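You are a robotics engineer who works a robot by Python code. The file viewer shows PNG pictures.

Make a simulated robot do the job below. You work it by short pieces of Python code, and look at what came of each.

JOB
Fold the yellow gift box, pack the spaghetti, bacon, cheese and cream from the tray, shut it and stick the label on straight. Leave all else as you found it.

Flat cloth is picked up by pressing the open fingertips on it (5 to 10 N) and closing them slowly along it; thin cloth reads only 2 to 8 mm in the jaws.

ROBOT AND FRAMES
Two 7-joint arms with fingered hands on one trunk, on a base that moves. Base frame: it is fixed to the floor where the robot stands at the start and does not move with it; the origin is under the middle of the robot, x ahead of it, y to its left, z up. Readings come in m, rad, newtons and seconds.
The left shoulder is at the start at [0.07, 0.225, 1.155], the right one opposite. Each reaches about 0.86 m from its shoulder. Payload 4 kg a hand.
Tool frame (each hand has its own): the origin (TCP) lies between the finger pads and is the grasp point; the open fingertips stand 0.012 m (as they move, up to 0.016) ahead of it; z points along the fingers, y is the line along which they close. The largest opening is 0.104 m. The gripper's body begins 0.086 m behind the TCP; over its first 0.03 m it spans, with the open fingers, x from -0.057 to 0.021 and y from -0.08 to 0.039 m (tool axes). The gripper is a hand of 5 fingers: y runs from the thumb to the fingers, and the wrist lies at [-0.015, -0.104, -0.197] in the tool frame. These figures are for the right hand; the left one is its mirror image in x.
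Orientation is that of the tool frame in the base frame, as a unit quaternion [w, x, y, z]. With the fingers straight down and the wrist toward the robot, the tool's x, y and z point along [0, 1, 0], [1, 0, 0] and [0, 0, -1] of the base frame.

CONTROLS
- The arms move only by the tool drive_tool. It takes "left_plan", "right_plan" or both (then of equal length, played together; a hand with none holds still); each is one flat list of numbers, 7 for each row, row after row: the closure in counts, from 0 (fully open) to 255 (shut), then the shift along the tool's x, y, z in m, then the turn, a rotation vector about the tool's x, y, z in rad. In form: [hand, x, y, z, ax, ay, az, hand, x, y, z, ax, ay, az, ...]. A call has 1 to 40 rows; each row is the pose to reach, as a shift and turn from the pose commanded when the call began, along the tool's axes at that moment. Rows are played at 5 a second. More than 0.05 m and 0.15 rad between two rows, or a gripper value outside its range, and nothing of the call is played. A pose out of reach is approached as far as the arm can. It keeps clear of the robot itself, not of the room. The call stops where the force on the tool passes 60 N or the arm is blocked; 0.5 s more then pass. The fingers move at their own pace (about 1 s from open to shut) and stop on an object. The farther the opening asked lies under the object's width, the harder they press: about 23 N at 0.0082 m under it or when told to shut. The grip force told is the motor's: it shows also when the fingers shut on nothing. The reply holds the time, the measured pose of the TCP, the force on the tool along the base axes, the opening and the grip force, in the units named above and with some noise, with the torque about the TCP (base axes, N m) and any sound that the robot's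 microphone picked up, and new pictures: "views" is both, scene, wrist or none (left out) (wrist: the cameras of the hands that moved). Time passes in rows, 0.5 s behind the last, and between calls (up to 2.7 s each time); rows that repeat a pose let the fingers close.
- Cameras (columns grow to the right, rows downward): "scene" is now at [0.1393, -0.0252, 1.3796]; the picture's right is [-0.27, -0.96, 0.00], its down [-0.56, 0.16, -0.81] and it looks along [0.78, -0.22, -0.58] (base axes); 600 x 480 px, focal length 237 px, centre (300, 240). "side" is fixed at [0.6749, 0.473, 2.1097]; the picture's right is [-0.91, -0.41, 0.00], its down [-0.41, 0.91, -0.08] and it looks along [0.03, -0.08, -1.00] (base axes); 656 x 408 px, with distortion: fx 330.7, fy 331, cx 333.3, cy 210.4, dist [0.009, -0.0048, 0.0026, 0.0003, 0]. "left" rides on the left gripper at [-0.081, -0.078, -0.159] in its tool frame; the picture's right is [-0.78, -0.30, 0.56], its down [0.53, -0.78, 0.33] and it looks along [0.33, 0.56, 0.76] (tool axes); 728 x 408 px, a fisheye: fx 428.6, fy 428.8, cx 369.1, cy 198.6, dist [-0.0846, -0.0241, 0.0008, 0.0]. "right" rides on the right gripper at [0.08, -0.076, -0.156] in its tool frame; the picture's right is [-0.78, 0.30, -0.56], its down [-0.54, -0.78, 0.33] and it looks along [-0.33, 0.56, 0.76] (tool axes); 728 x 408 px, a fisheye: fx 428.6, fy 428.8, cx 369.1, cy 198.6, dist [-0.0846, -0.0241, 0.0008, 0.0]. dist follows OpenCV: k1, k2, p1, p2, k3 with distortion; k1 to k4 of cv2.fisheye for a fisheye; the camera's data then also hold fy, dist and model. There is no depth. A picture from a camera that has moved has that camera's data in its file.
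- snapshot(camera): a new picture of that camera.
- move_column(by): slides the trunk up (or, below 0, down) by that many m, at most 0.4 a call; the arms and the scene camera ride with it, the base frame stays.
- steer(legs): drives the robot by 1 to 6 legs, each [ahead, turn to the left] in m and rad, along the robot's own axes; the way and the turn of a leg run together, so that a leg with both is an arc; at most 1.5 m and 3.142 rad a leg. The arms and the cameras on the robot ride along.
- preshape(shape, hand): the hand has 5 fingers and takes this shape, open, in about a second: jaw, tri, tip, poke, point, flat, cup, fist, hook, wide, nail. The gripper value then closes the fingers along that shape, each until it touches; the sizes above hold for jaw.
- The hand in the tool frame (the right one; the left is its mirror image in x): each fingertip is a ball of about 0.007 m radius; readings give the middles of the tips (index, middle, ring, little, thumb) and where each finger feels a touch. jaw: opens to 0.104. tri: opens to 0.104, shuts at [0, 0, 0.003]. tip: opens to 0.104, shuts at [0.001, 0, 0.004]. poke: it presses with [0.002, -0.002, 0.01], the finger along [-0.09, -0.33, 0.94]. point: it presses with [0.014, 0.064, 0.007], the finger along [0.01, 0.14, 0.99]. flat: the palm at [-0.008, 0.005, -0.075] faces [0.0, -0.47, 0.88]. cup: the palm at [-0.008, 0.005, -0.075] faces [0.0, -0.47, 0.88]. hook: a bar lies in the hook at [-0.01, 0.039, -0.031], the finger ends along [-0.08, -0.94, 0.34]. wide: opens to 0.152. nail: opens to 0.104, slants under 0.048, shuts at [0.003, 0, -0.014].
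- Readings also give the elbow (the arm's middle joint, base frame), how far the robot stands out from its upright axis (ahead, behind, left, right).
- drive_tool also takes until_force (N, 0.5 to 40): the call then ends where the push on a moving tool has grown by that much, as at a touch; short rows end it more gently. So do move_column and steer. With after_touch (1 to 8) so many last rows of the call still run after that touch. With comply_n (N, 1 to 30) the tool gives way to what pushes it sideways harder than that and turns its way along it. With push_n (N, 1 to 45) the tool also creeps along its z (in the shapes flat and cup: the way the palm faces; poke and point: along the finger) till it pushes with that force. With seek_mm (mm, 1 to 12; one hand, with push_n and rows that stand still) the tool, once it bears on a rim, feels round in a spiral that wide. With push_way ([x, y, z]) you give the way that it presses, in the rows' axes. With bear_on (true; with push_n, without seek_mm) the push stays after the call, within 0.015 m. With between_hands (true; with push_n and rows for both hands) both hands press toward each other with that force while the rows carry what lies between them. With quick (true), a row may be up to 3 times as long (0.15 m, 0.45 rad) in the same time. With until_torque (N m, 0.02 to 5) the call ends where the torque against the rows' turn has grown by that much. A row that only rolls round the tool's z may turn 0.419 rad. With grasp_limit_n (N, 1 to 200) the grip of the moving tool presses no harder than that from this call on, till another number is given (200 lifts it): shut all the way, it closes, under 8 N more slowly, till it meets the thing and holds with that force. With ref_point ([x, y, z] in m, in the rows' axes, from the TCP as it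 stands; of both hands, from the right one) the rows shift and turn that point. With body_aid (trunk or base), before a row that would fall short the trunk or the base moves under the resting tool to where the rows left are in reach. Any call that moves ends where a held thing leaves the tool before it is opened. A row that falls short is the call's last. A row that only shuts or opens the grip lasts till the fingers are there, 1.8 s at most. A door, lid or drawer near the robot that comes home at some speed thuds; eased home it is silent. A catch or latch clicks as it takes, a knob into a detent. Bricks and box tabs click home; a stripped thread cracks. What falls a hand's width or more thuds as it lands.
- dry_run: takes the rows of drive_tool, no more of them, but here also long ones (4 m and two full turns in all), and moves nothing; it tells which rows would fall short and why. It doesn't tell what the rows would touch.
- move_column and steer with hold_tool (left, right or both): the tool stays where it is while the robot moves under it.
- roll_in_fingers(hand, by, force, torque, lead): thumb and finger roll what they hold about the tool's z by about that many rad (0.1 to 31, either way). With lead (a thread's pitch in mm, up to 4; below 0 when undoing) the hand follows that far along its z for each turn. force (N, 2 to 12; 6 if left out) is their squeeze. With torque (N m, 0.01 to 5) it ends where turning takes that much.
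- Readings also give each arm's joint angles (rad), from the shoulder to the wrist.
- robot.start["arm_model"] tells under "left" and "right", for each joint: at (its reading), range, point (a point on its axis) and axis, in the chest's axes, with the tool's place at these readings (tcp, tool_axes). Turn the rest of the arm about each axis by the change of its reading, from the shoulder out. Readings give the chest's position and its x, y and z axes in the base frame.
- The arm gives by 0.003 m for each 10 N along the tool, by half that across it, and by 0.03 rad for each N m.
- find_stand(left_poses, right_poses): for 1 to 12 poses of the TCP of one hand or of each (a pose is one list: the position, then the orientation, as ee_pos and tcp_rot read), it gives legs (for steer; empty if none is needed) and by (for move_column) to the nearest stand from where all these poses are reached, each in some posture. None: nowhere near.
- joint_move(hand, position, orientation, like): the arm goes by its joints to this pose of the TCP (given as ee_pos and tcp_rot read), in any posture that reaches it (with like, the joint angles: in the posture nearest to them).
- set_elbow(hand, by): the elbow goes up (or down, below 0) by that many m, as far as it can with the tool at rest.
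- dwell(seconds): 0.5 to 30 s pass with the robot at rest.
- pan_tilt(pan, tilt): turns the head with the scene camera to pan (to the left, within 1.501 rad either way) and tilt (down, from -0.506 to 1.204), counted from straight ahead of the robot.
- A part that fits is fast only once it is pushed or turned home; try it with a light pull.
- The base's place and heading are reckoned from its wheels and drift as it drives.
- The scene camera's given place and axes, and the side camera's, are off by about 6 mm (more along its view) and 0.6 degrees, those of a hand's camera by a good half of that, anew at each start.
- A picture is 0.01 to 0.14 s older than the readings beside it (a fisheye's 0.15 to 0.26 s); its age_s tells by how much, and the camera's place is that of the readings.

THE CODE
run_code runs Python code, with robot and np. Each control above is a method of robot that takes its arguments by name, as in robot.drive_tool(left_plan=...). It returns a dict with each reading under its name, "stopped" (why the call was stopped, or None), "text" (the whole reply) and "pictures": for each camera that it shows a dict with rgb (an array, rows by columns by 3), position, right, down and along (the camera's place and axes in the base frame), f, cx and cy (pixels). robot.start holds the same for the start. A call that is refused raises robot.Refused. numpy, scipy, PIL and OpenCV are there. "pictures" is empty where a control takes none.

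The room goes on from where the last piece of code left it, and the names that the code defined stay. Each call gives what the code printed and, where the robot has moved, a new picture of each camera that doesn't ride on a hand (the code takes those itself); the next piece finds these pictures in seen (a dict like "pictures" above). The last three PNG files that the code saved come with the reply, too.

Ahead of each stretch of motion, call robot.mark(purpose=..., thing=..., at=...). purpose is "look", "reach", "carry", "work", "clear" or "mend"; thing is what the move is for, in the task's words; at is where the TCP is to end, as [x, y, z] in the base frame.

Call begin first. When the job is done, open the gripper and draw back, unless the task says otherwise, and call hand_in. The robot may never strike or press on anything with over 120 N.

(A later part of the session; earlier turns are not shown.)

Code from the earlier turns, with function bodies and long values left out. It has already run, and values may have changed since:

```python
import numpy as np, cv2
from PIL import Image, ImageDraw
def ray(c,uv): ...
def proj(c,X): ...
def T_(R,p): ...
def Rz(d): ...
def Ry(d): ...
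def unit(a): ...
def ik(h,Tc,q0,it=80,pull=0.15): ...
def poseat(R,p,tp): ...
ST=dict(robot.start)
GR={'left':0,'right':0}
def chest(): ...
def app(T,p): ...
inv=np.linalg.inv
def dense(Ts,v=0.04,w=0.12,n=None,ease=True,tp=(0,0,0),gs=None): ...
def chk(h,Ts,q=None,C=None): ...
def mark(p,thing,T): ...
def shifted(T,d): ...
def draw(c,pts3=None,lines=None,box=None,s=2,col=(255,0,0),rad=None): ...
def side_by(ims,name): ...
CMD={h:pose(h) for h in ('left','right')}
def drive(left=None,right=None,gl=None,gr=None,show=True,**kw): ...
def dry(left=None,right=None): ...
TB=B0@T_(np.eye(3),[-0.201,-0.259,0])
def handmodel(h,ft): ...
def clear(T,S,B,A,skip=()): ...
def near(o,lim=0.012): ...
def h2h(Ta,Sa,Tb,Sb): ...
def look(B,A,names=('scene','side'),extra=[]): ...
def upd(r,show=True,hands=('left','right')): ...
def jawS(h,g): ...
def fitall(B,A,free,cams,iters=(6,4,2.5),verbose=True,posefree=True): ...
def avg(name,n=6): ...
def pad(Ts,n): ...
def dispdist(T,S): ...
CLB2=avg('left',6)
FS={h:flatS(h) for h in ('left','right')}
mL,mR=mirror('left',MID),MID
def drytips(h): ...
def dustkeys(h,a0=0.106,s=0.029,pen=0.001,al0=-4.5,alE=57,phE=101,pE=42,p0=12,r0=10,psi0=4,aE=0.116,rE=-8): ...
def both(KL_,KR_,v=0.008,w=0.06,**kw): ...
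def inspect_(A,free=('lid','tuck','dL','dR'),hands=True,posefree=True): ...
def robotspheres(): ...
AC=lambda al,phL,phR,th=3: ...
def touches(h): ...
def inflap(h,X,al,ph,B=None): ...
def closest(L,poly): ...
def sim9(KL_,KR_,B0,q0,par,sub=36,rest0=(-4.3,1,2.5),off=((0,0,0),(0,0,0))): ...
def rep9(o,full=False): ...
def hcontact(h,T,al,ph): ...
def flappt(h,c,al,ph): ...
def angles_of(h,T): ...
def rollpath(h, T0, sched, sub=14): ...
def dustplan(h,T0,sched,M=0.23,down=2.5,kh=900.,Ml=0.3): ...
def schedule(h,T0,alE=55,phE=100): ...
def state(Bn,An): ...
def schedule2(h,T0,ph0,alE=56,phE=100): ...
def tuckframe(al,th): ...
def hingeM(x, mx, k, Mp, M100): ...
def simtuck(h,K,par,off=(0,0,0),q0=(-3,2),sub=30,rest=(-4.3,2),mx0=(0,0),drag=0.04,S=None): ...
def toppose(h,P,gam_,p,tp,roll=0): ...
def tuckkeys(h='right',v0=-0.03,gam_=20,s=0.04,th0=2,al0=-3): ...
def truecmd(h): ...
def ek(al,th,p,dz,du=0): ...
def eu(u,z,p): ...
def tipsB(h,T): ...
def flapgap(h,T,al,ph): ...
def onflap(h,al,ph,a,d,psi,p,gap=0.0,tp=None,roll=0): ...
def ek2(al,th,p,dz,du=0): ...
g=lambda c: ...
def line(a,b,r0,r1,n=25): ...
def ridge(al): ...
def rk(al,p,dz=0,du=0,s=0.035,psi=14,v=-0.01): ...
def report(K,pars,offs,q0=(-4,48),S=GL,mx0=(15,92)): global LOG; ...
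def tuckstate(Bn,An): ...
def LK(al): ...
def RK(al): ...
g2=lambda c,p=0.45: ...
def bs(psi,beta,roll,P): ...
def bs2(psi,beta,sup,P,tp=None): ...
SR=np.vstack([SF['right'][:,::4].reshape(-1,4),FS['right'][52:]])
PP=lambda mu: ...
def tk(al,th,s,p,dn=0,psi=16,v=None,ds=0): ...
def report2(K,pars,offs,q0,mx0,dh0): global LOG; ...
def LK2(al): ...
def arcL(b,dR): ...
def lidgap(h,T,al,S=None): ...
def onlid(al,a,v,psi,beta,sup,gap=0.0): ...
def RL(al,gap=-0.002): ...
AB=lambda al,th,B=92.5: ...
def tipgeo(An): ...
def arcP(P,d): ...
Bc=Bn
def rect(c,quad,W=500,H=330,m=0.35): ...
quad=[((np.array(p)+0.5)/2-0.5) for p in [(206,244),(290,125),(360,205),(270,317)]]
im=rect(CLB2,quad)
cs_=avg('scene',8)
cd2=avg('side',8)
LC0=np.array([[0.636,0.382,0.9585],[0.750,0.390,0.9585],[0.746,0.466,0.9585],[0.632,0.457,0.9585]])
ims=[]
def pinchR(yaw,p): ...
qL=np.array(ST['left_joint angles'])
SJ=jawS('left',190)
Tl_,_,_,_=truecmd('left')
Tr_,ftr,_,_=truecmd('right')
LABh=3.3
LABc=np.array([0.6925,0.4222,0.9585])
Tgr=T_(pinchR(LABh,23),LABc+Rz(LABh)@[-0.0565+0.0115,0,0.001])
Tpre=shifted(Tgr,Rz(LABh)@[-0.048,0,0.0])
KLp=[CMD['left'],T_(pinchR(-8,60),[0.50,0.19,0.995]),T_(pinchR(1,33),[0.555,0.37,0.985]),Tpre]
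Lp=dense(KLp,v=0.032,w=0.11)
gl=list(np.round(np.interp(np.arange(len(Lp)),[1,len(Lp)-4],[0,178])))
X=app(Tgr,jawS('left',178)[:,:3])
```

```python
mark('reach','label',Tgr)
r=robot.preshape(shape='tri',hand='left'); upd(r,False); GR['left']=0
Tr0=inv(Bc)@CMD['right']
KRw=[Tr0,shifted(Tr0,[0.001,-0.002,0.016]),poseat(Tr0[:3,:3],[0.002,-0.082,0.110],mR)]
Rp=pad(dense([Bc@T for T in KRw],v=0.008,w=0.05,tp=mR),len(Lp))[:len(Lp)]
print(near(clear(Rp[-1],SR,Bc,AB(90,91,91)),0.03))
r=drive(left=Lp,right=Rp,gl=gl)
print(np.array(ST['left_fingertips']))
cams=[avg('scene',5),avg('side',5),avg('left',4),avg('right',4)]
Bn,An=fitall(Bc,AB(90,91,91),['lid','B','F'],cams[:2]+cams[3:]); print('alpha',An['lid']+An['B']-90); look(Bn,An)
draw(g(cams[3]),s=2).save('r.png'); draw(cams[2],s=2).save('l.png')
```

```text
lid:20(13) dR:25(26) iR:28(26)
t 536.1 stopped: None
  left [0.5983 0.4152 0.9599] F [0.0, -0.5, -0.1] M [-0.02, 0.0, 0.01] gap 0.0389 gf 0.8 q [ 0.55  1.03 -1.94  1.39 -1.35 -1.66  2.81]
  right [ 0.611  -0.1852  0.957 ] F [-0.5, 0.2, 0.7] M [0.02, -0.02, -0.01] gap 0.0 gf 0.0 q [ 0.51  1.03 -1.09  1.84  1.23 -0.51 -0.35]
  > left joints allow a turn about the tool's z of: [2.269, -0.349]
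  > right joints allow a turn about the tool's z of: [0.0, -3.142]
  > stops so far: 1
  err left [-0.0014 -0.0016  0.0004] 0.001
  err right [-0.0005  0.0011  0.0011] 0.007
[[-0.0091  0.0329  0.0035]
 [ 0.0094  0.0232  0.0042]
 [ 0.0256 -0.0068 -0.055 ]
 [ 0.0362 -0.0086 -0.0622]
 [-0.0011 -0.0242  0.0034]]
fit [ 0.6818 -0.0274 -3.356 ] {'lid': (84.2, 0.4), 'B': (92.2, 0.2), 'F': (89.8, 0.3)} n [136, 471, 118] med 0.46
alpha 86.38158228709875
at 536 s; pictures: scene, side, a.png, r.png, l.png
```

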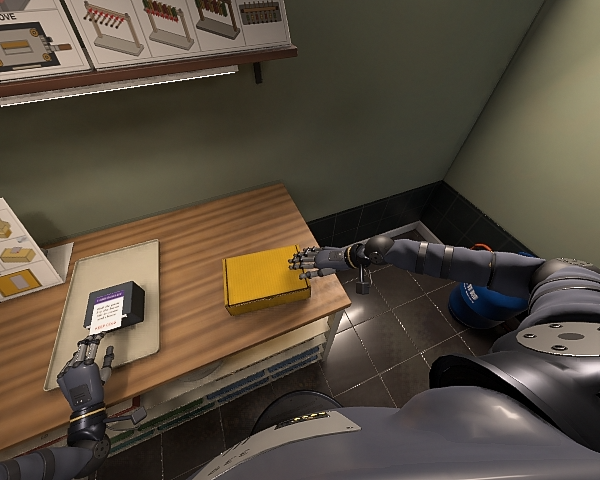

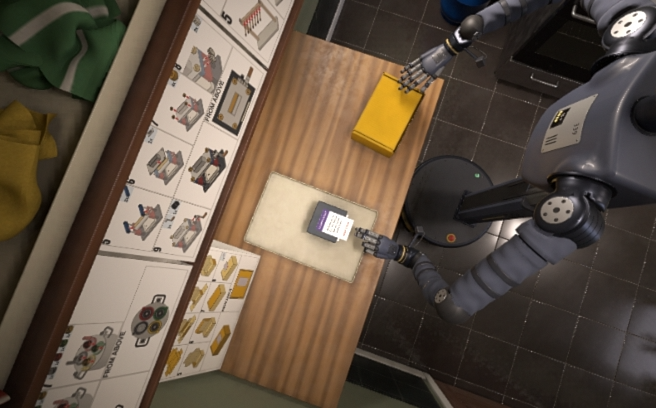

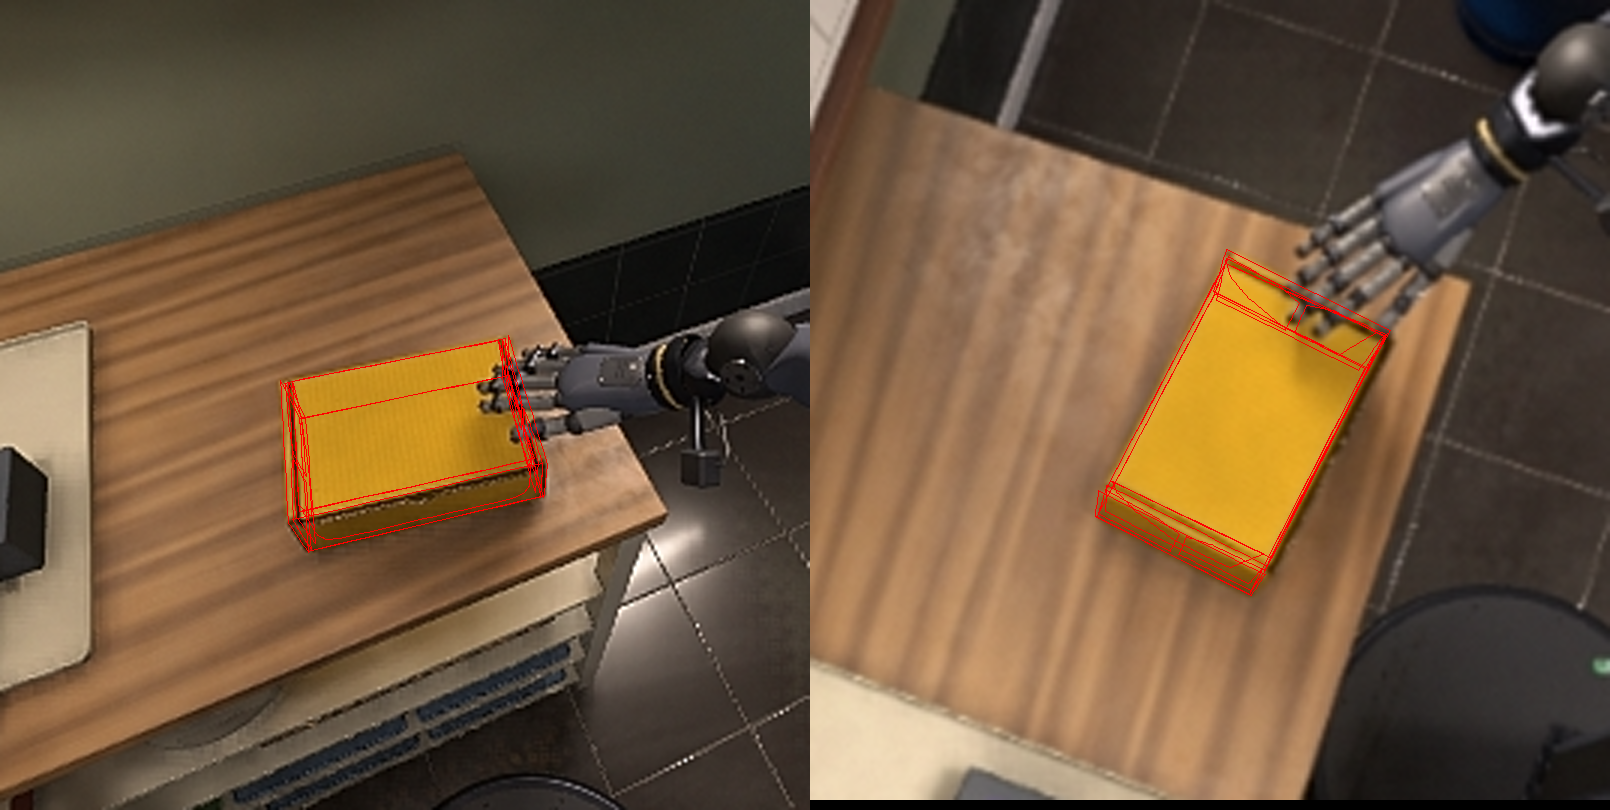

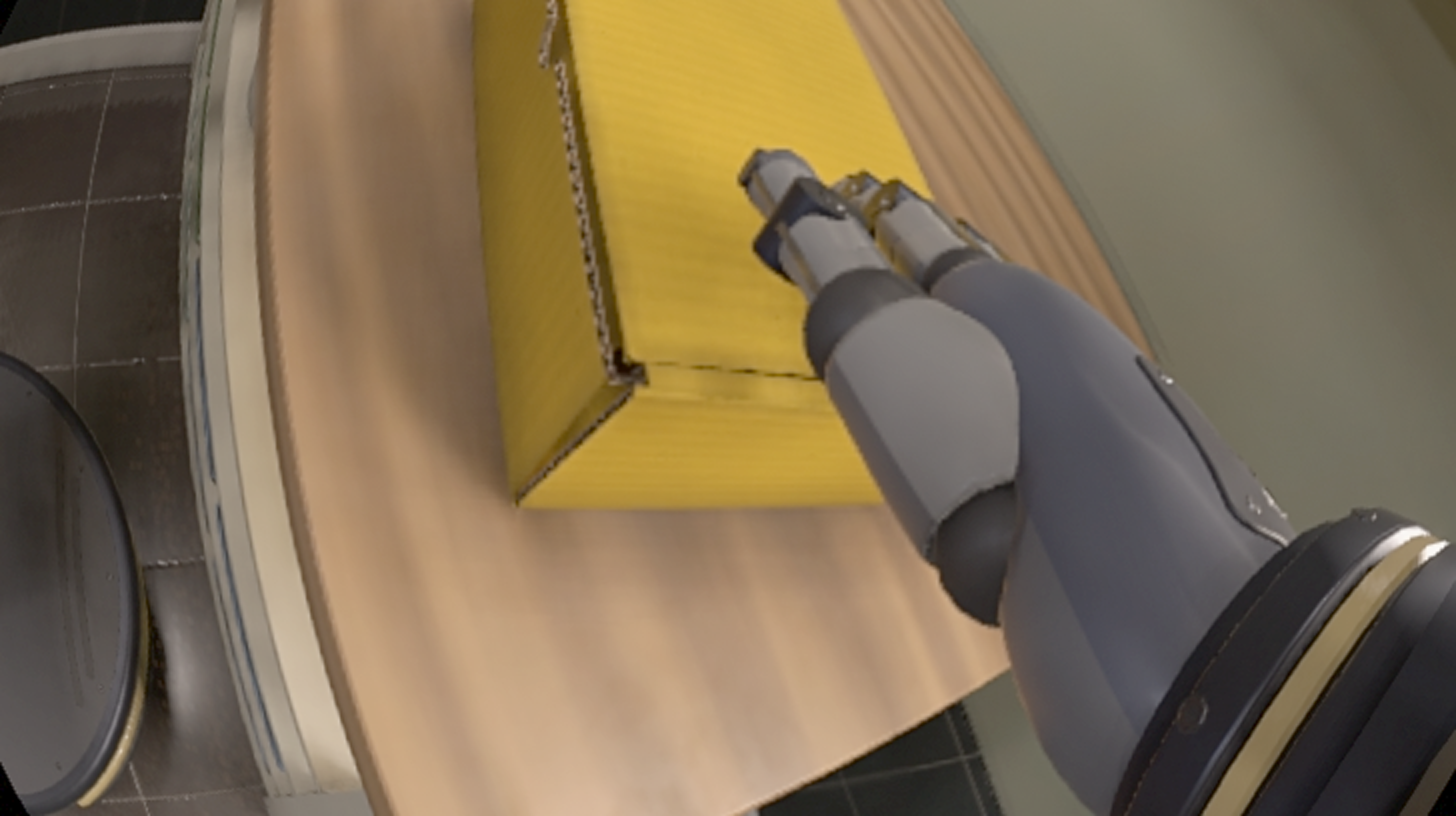

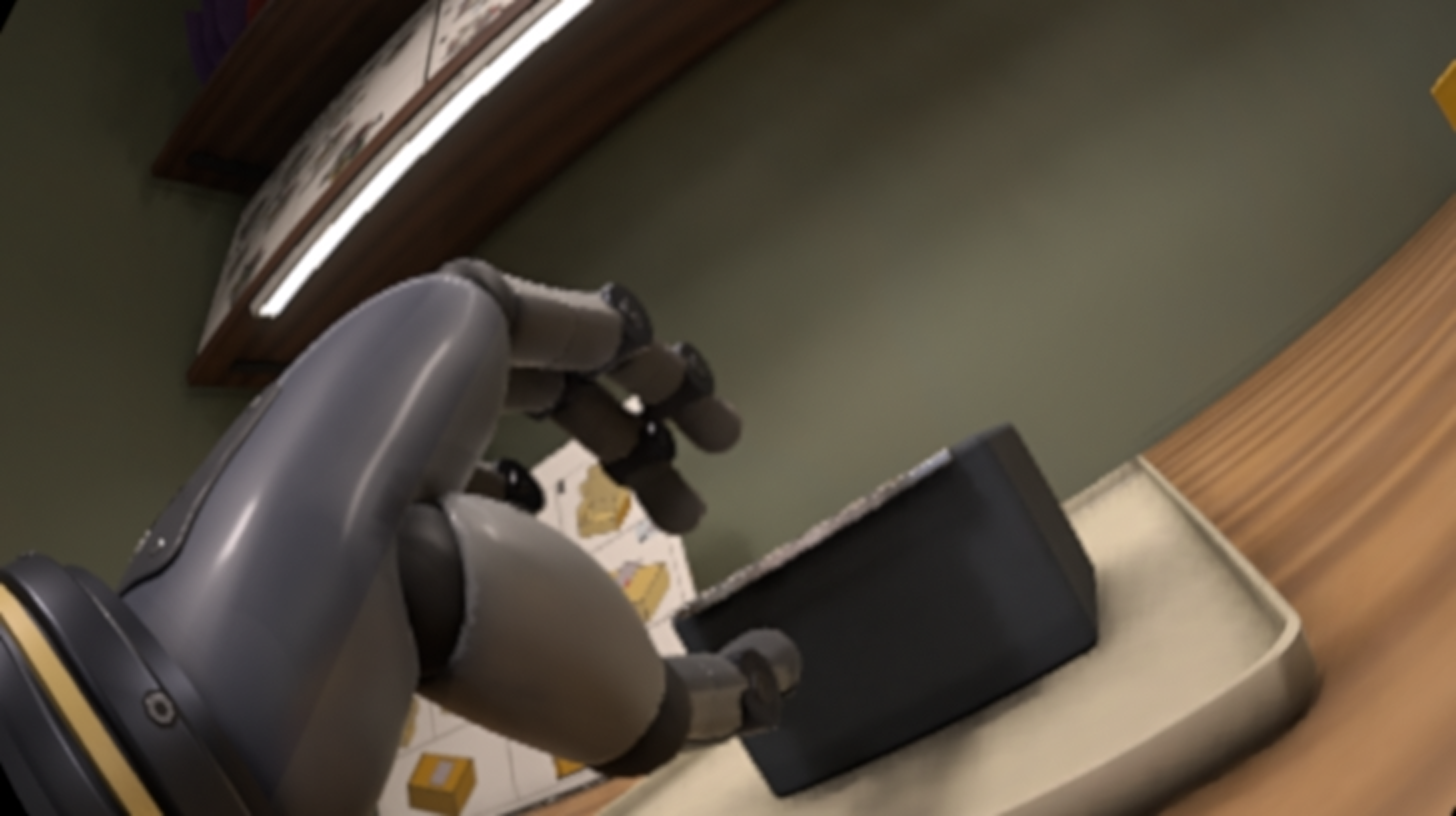

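```python
Bc=Bn
cl_=avg('left',8); cs_=avg('scene',8); cd2=avg('side',8)
def labquad(c,h,L=0.113,W=0.076): return np.array([c+Rz(h)@[a*L/2,b*W/2,0] for a,b in ((-1,-1),(1,-1),(1,1),(-1,1),(-1,-1))])
Q=labquad(LABc,LABh); bx=(320,195,530,345)
a1=draw(g(cl_),box=bx,s=7); a2=draw(g(cl_),lines=[Q],box=bx,s=7); a1.save('l.png'); a2.save('r.png')
print(cl_['position'])
ims=[]
for c,hw,s in ((cs_,45,8),(cd2,30,12)):
    u,v=proj(c,LABc); ims.append(draw(c,lines=[Q],box=(int(u-hw),int(v-hw),int(u+hw),int(v+hw)),s=s))
side_by(ims,'a.png')
```

```text
[0.4295 0.3217 0.9523]
at 536 s; pictures: l.png, r.png, a.png
```

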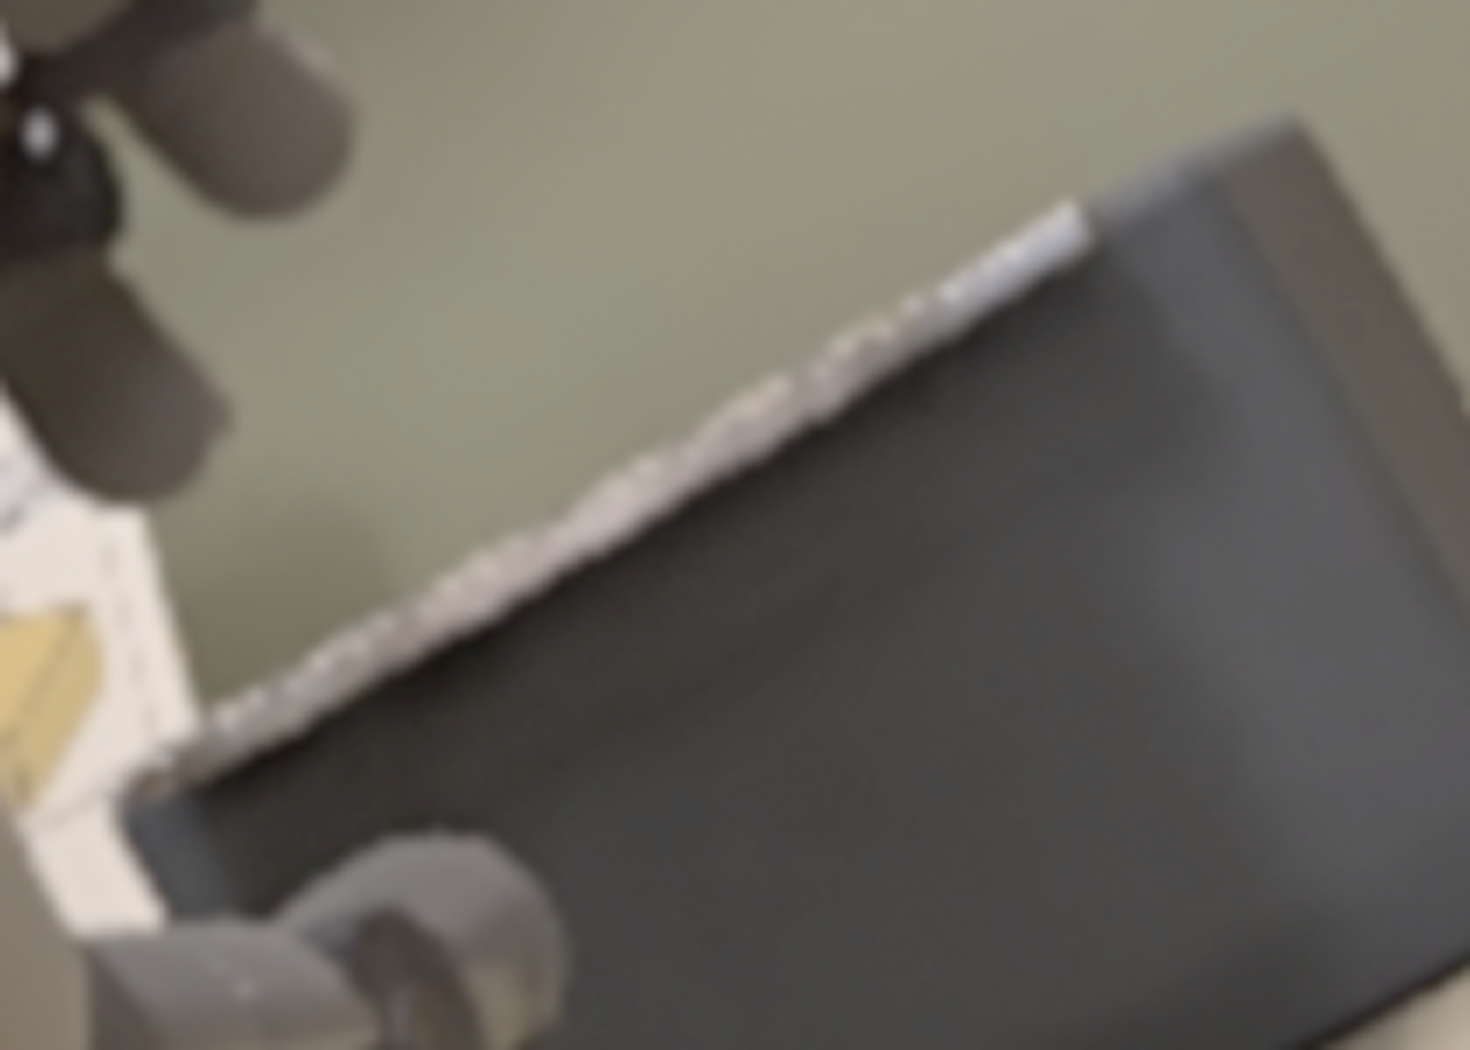

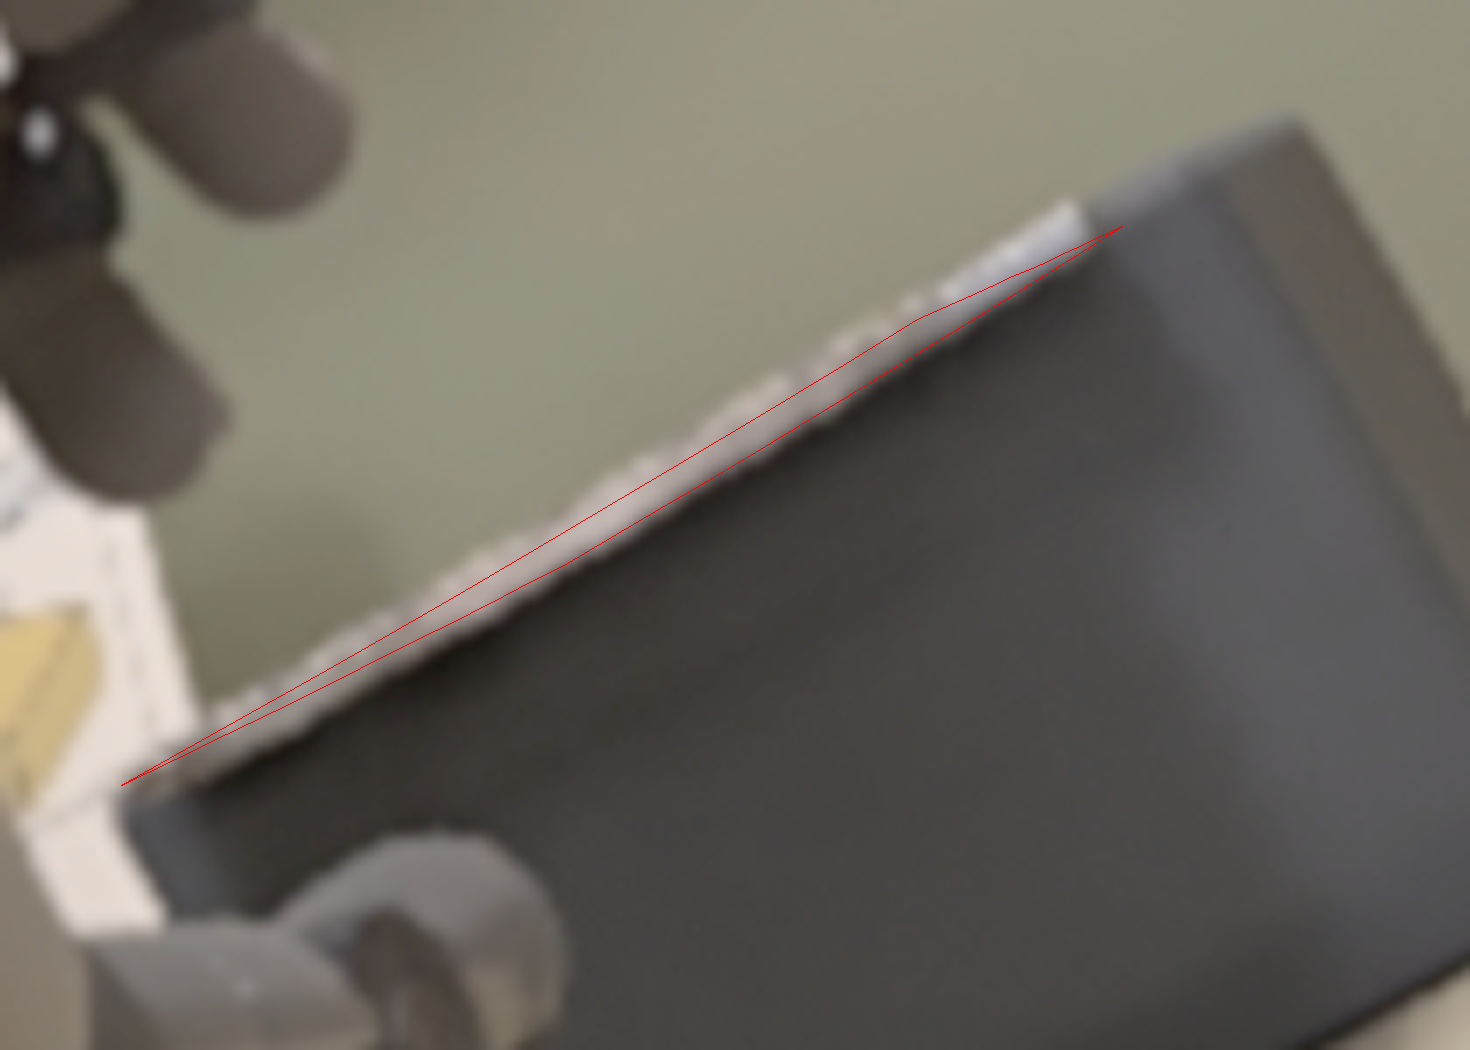

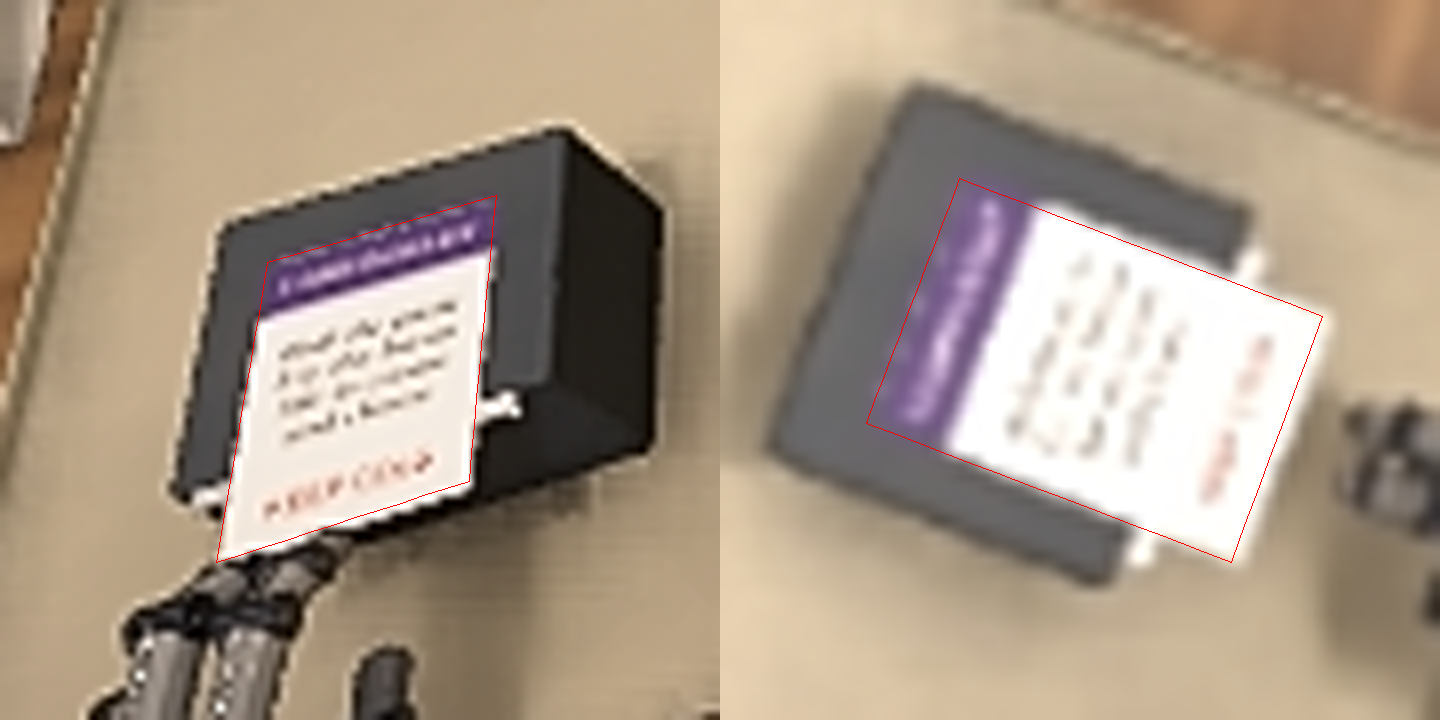

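```python
Tl_,ftl,_,_=truecmd('left'); print(Tl_[:3,3]-CMD['left'][:3,3],ftl.round(4))
LABc=LABc+[-0.001,0,0.0015]
Tgr=T_(pinchR(LABh,23),LABc+Rz(LABh)@[-0.0565+0.012,0,0.0013]); print(Tgr[:3,3])
Lp=dense([CMD['left'],Tgr],v=0.011,w=0.1)
gl=list(np.round(np.interp(np.arange(len(Lp)),[0,len(Lp)-2,len(Lp)-1],[178,190,200])))
mark('reach','label',Tgr)
r=drive(left=Lp+[Tgr,Tgr],gl=gl+[255,255],grasp_limit_n=12)
print(np.array(ST['left_fingertips']))
cl_=avg('left',5); draw(g(cl_),s=2).save('l.png')
cs_=avg('scene',5); cd2=avg('side',5); Q=labquad(LABc,LABh); ims=[]
for c,hw,s in ((cs_,45,8),(cd2,30,12)):
    u,v=proj(c,LABc); ims.append(draw(c,lines=[Q],box=(int(u-hw),int(v-hw),int(u+hw),int(v+hw)),s=s))
side_by(ims,'a.png')
```

```text
[ 0.     -0.0001 -0.0005] [[-0.0088  0.0274  0.0038]
 [ 0.0091  0.0233  0.0036]
 [ 0.025  -0.0069 -0.0552]
 [ 0.0359 -0.0089 -0.0622]
 [-0.0001 -0.0248  0.0027]]
[0.6471 0.4196 0.9613]
t 540.2 stopped: None
  left [0.6474 0.4205 0.9616] F [1.3, -0.1, 3.0] M [0.05, -0.09, -0.02] gap 0.0005 gf 11.6 q [ 0.6   0.99 -1.89  1.3  -1.33 -1.56  2.84]
  > left_mean force: [0.18, -0.78, 3.49]
  > left_touch: [[-0.0088, 0.0011, 0.0045], [0.0086, 0.0013, 0.0054], -, -, [0.0, -0.0018, -0.0003]]
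  > right_mean force: [0.09, 0.01, 0.02]
  > left joints allow a turn about the tool's z of: [3.491, -0.349]
  > stops so far: 1
  err left [0.0003 0.0009 0.0003] 0.003
[[-0.0093  0.0046  0.0035]
 [ 0.0104  0.005   0.0044]
 [ 0.0245 -0.0077 -0.0617]
 [ 0.036  -0.0081 -0.0683]
 [ 0.0001 -0.0067  0.0024]]
at 540 s; pictures: scene, side, l.png, a.png
```

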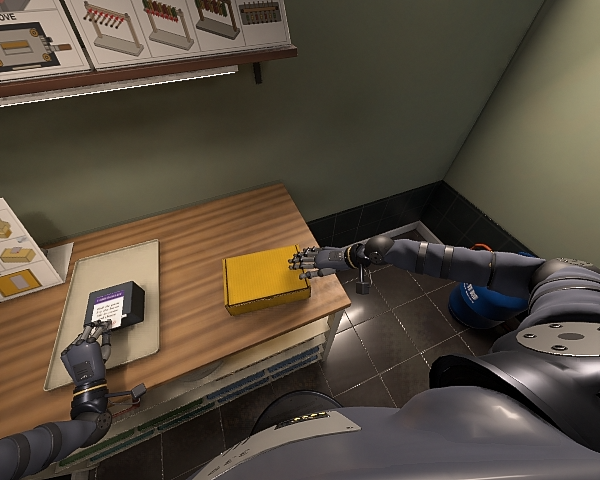

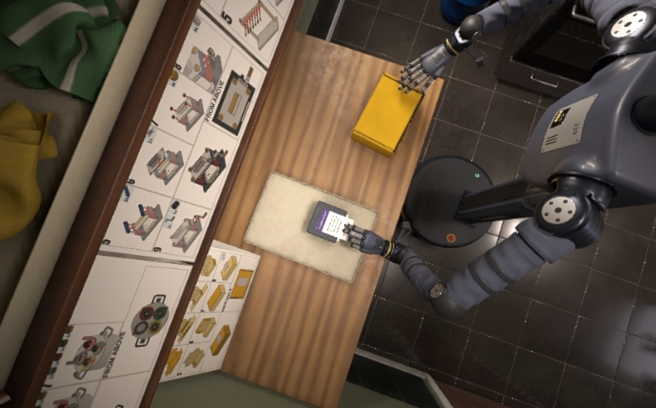

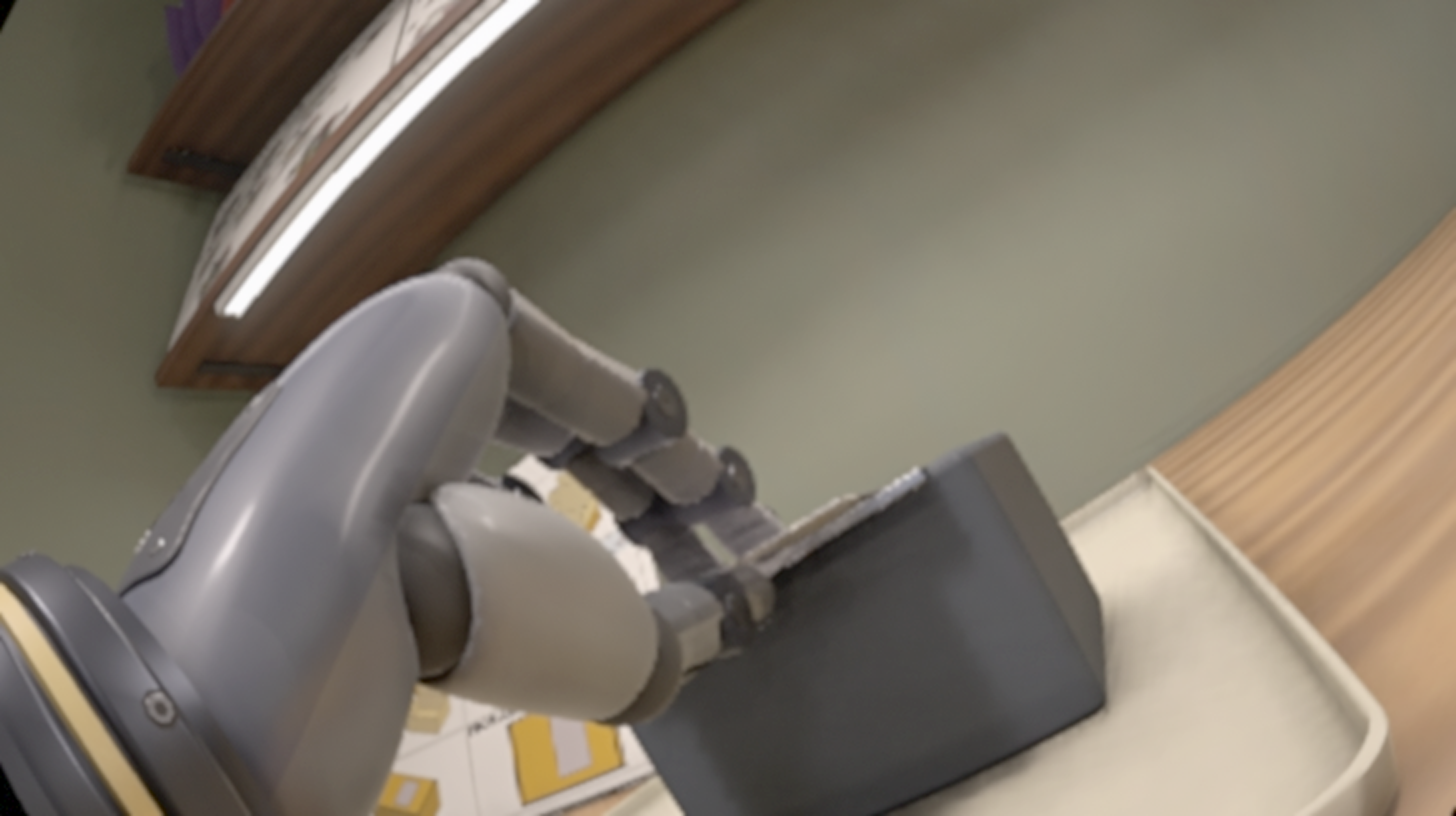

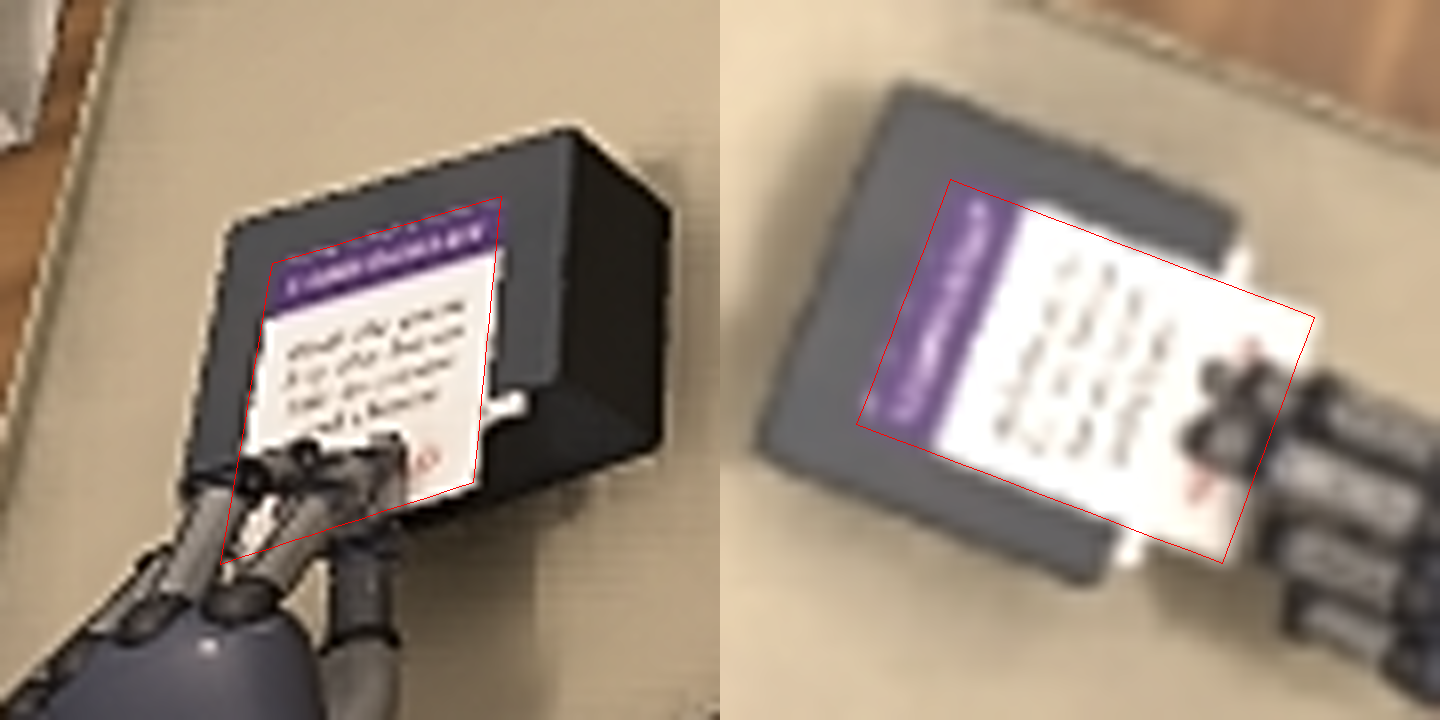

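```python
Tlift=shifted(Tgr,Rz(LABh)@[-0.004,0,0.034])
Lp=dense([CMD['left'],Tlift],v=0.005,w=0.1)
Tdest=Bc@T_(pinchR(0,15),[-0.045,-0.019,0.112])
mark('carry','label',Tdest)
r=drive(left=Lp+[Lp[-1]],until_force=10)
print(np.array(ST['left_fingertips']))
cl_=avg('left',5); draw(g(cl_),s=2).save('l.png')
cs_=avg('scene',5); cd2=avg('side',5); Q=labquad(LABc,LABh); ims=[]
for c,hw,s in ((cs_,45,8),(cd2,30,12)):
    u,v=proj(c,LABc); ims.append(draw(c,lines=[Q],box=(int(u-hw),int(v-hw),int(u+hw),int(v+hw)),s=s))
side_by(ims,'a.png')
```

```text
t 542.3 stopped: None
  left [0.6426 0.4205 0.9971] F [0.2, -0.2, 0.1] M [0.01, 0.0, 0.02] gap 0.0 gf 11.6 q [ 0.66  1.09 -1.92  1.47 -1.34 -1.54  2.78]
  > left_touch: [[-0.0092, -0.0001, 0.0033], [0.0087, -0.001, 0.0026], -, -, [-0.0002, -0.0006, 0.0018]]
  > left joints allow a turn about the tool's z of: [2.443, -0.524]
  > stops so far: 1
  err left [-0.0005  0.0011  0.0018] 0.003
[[-0.0095  0.0048  0.0039]
 [ 0.0102  0.0056  0.0034]
 [ 0.0252 -0.0046 -0.0652]
 [ 0.0367 -0.0058 -0.0707]
 [ 0.0004 -0.0059  0.0013]]
at 542 s; pictures: scene, side, l.png, a.png
```

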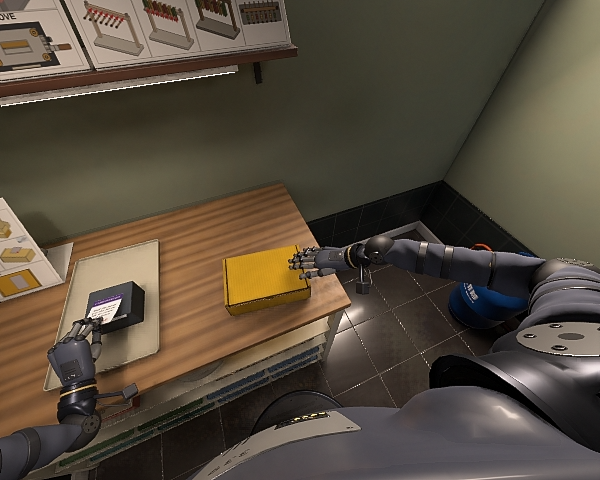

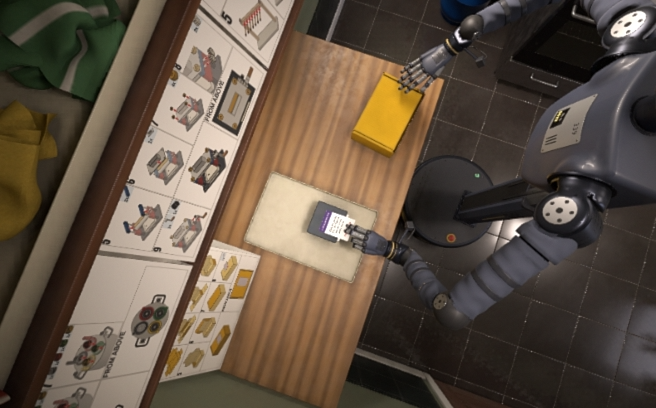

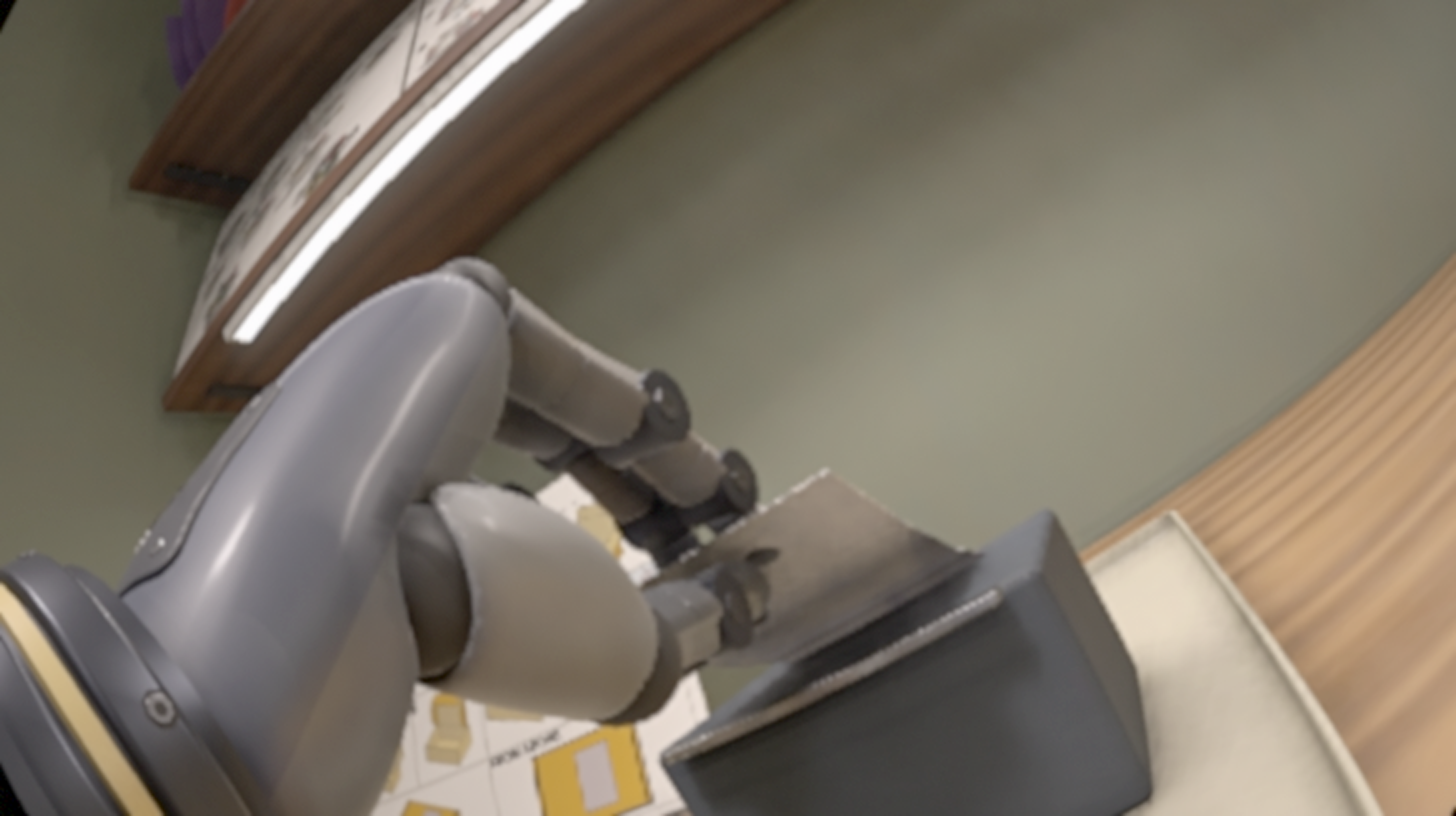

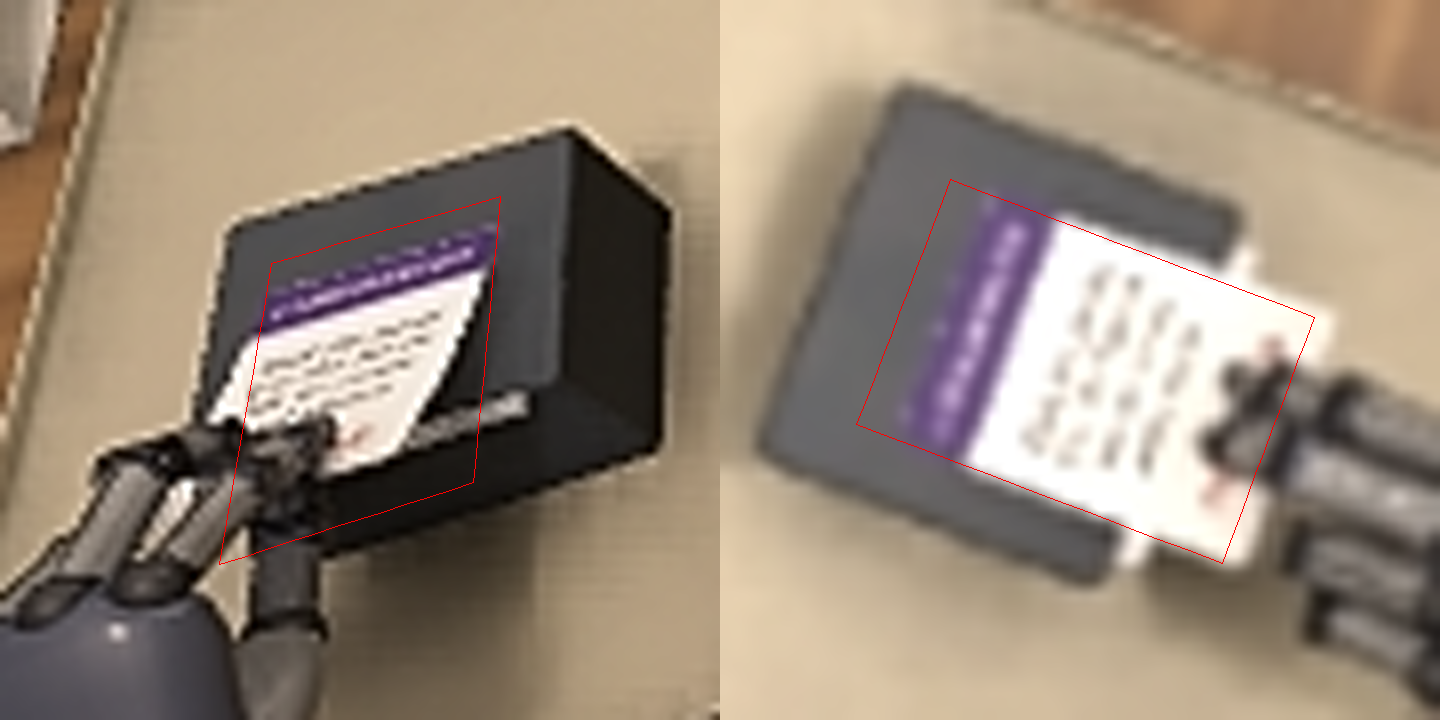

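```python
ftT=np.array([[-0.0095,0.0048,0.0039],[0.0102,0.0056,0.0034],[0.0252,-0.0046,-0.0652],[0.0367,-0.0058,-0.0707],[0.0004,-0.0059,0.0013]])
ST3=handmodel('left',ftT)
Thov=Bc@T_(pinchR(0,14),[-0.036,-0.019,0.082+0.085])
KLc=[CMD['left'],T_(pinchR(3,21),[0.634,0.385,1.048]),T_(pinchR(0,16),[0.632,0.20,1.064]),T_(pinchR(-2.8,14),[0.642,0.03,1.058]),Thov]
Lp=dense(KLc,v=0.026,w=0.1); print(len(Lp),'h2h',min(h2h(T,ST3,CMD['right'],FS['right']) for T in Lp))
Tlow=Bc@T_(pinchR(0,14),[-0.036,-0.019,0.082+0.03])
print('low h2h',h2h(Tlow,ST3,CMD['right'],FS['right']),near(clear(Tlow,ST3,Bc,AB(90,91,91)),0.03))
r=dry(left=Lp+[Tlow]); chk('left',Lp+[Tlow]); print([T[:3,3].round(3).tolist() for T in Lp[:6]])
```

```text
22 h2h 0.059931001821519225
low h2h 0.036725010947574584 F:7(41) tuck:8(40) lid:8(40)
dry: every row is in reach
left fingertips at the last pose, as now bent (base frame): [[0.649, -0.054, 0.995], [0.649, -0.035, 0.996], [0.582, -0.016, 1.003], [0.578, -0.003, 1.003], [0.645, -0.044, 0.986]]
margins 0.26 0.33 0.39 0.44 0.49 0.55 0.59 0.6 0.62 0.64 0.65 0.67 0.69 0.71 0.72 0.73 0.74 0.74 0.7 0.63 0.59 0.57 0.5 q [ 0.26  0.1  -1.32  1.17 -1.83 -1.37  2.13]
[[0.641, 0.415, 1.007], [0.637, 0.404, 1.028], [0.634, 0.39, 1.046], [0.634, 0.373, 1.051], [0.633, 0.352, 1.055], [0.633, 0.329, 1.058]]
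at 542 s; pictures: scene, side
```

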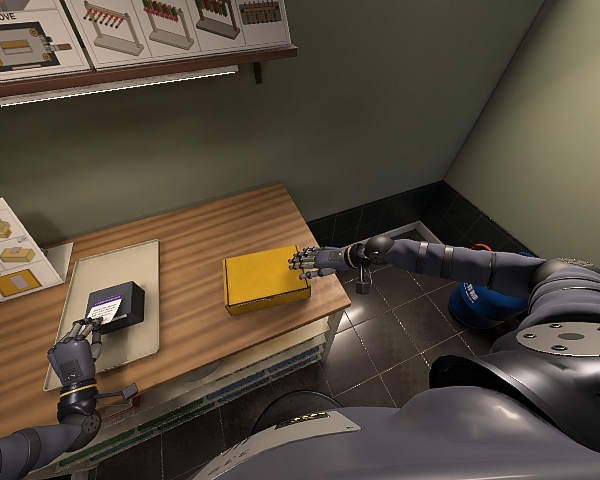

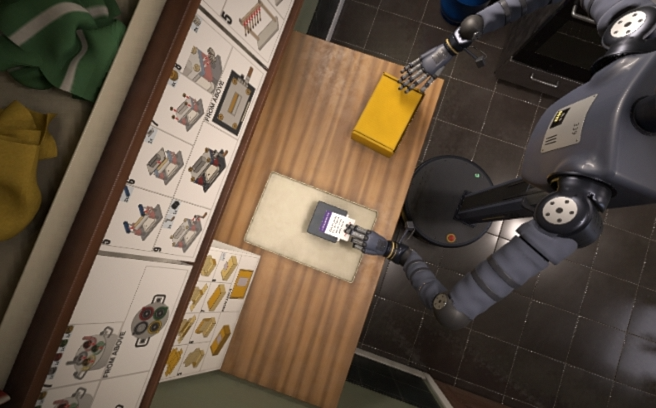

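```python
Thov=Bc@T_(pinchR(0,14),[-0.036,-0.019,0.082+0.098])
KLc=[CMD['left'],T_(pinchR(3,20),[0.636,0.400,1.050]),T_(pinchR(0,16),[0.632,0.22,1.074]),T_(pinchR(-2.8,14),[0.642,0.03,1.069]),Thov]
Lp=dense(KLc,v=0.026,w=0.1)
mark('carry','label',Tdest)
r=drive(left=Lp+[Lp[-1]])
cl_=avg('left',5); cr_=avg('right',5); cs_=avg('scene',6); cd2=avg('side',6)
draw(g(cl_),s=2).save('l.png'); draw(g(cr_),s=2).save('r.png'); look(Bc,None)
```

```text
t 547.2 stopped: None
  left [ 0.6463 -0.0416  1.0594] F [-0.5, 0.0, -0.1] M [-0.02, 0.0, 0.02] gap 0.0 gf 12.1 q [ 0.64  0.19 -1.81  1.47 -1.33 -1.68  1.92]
  > left_touch: [[-0.0087, -0.0009, 0.002], [0.0091, -0.0014, 0.0034], -, -, [-0.0001, -0.0015, 0.003]]
  > left joints allow a turn about the tool's z of: [3.142, -1.222]
  > stops so far: 1
  err left [ 0.0016  0.0026 -0.0011] 0.008
at 547 s; pictures: scene, side, l.png, r.png, a.png
```

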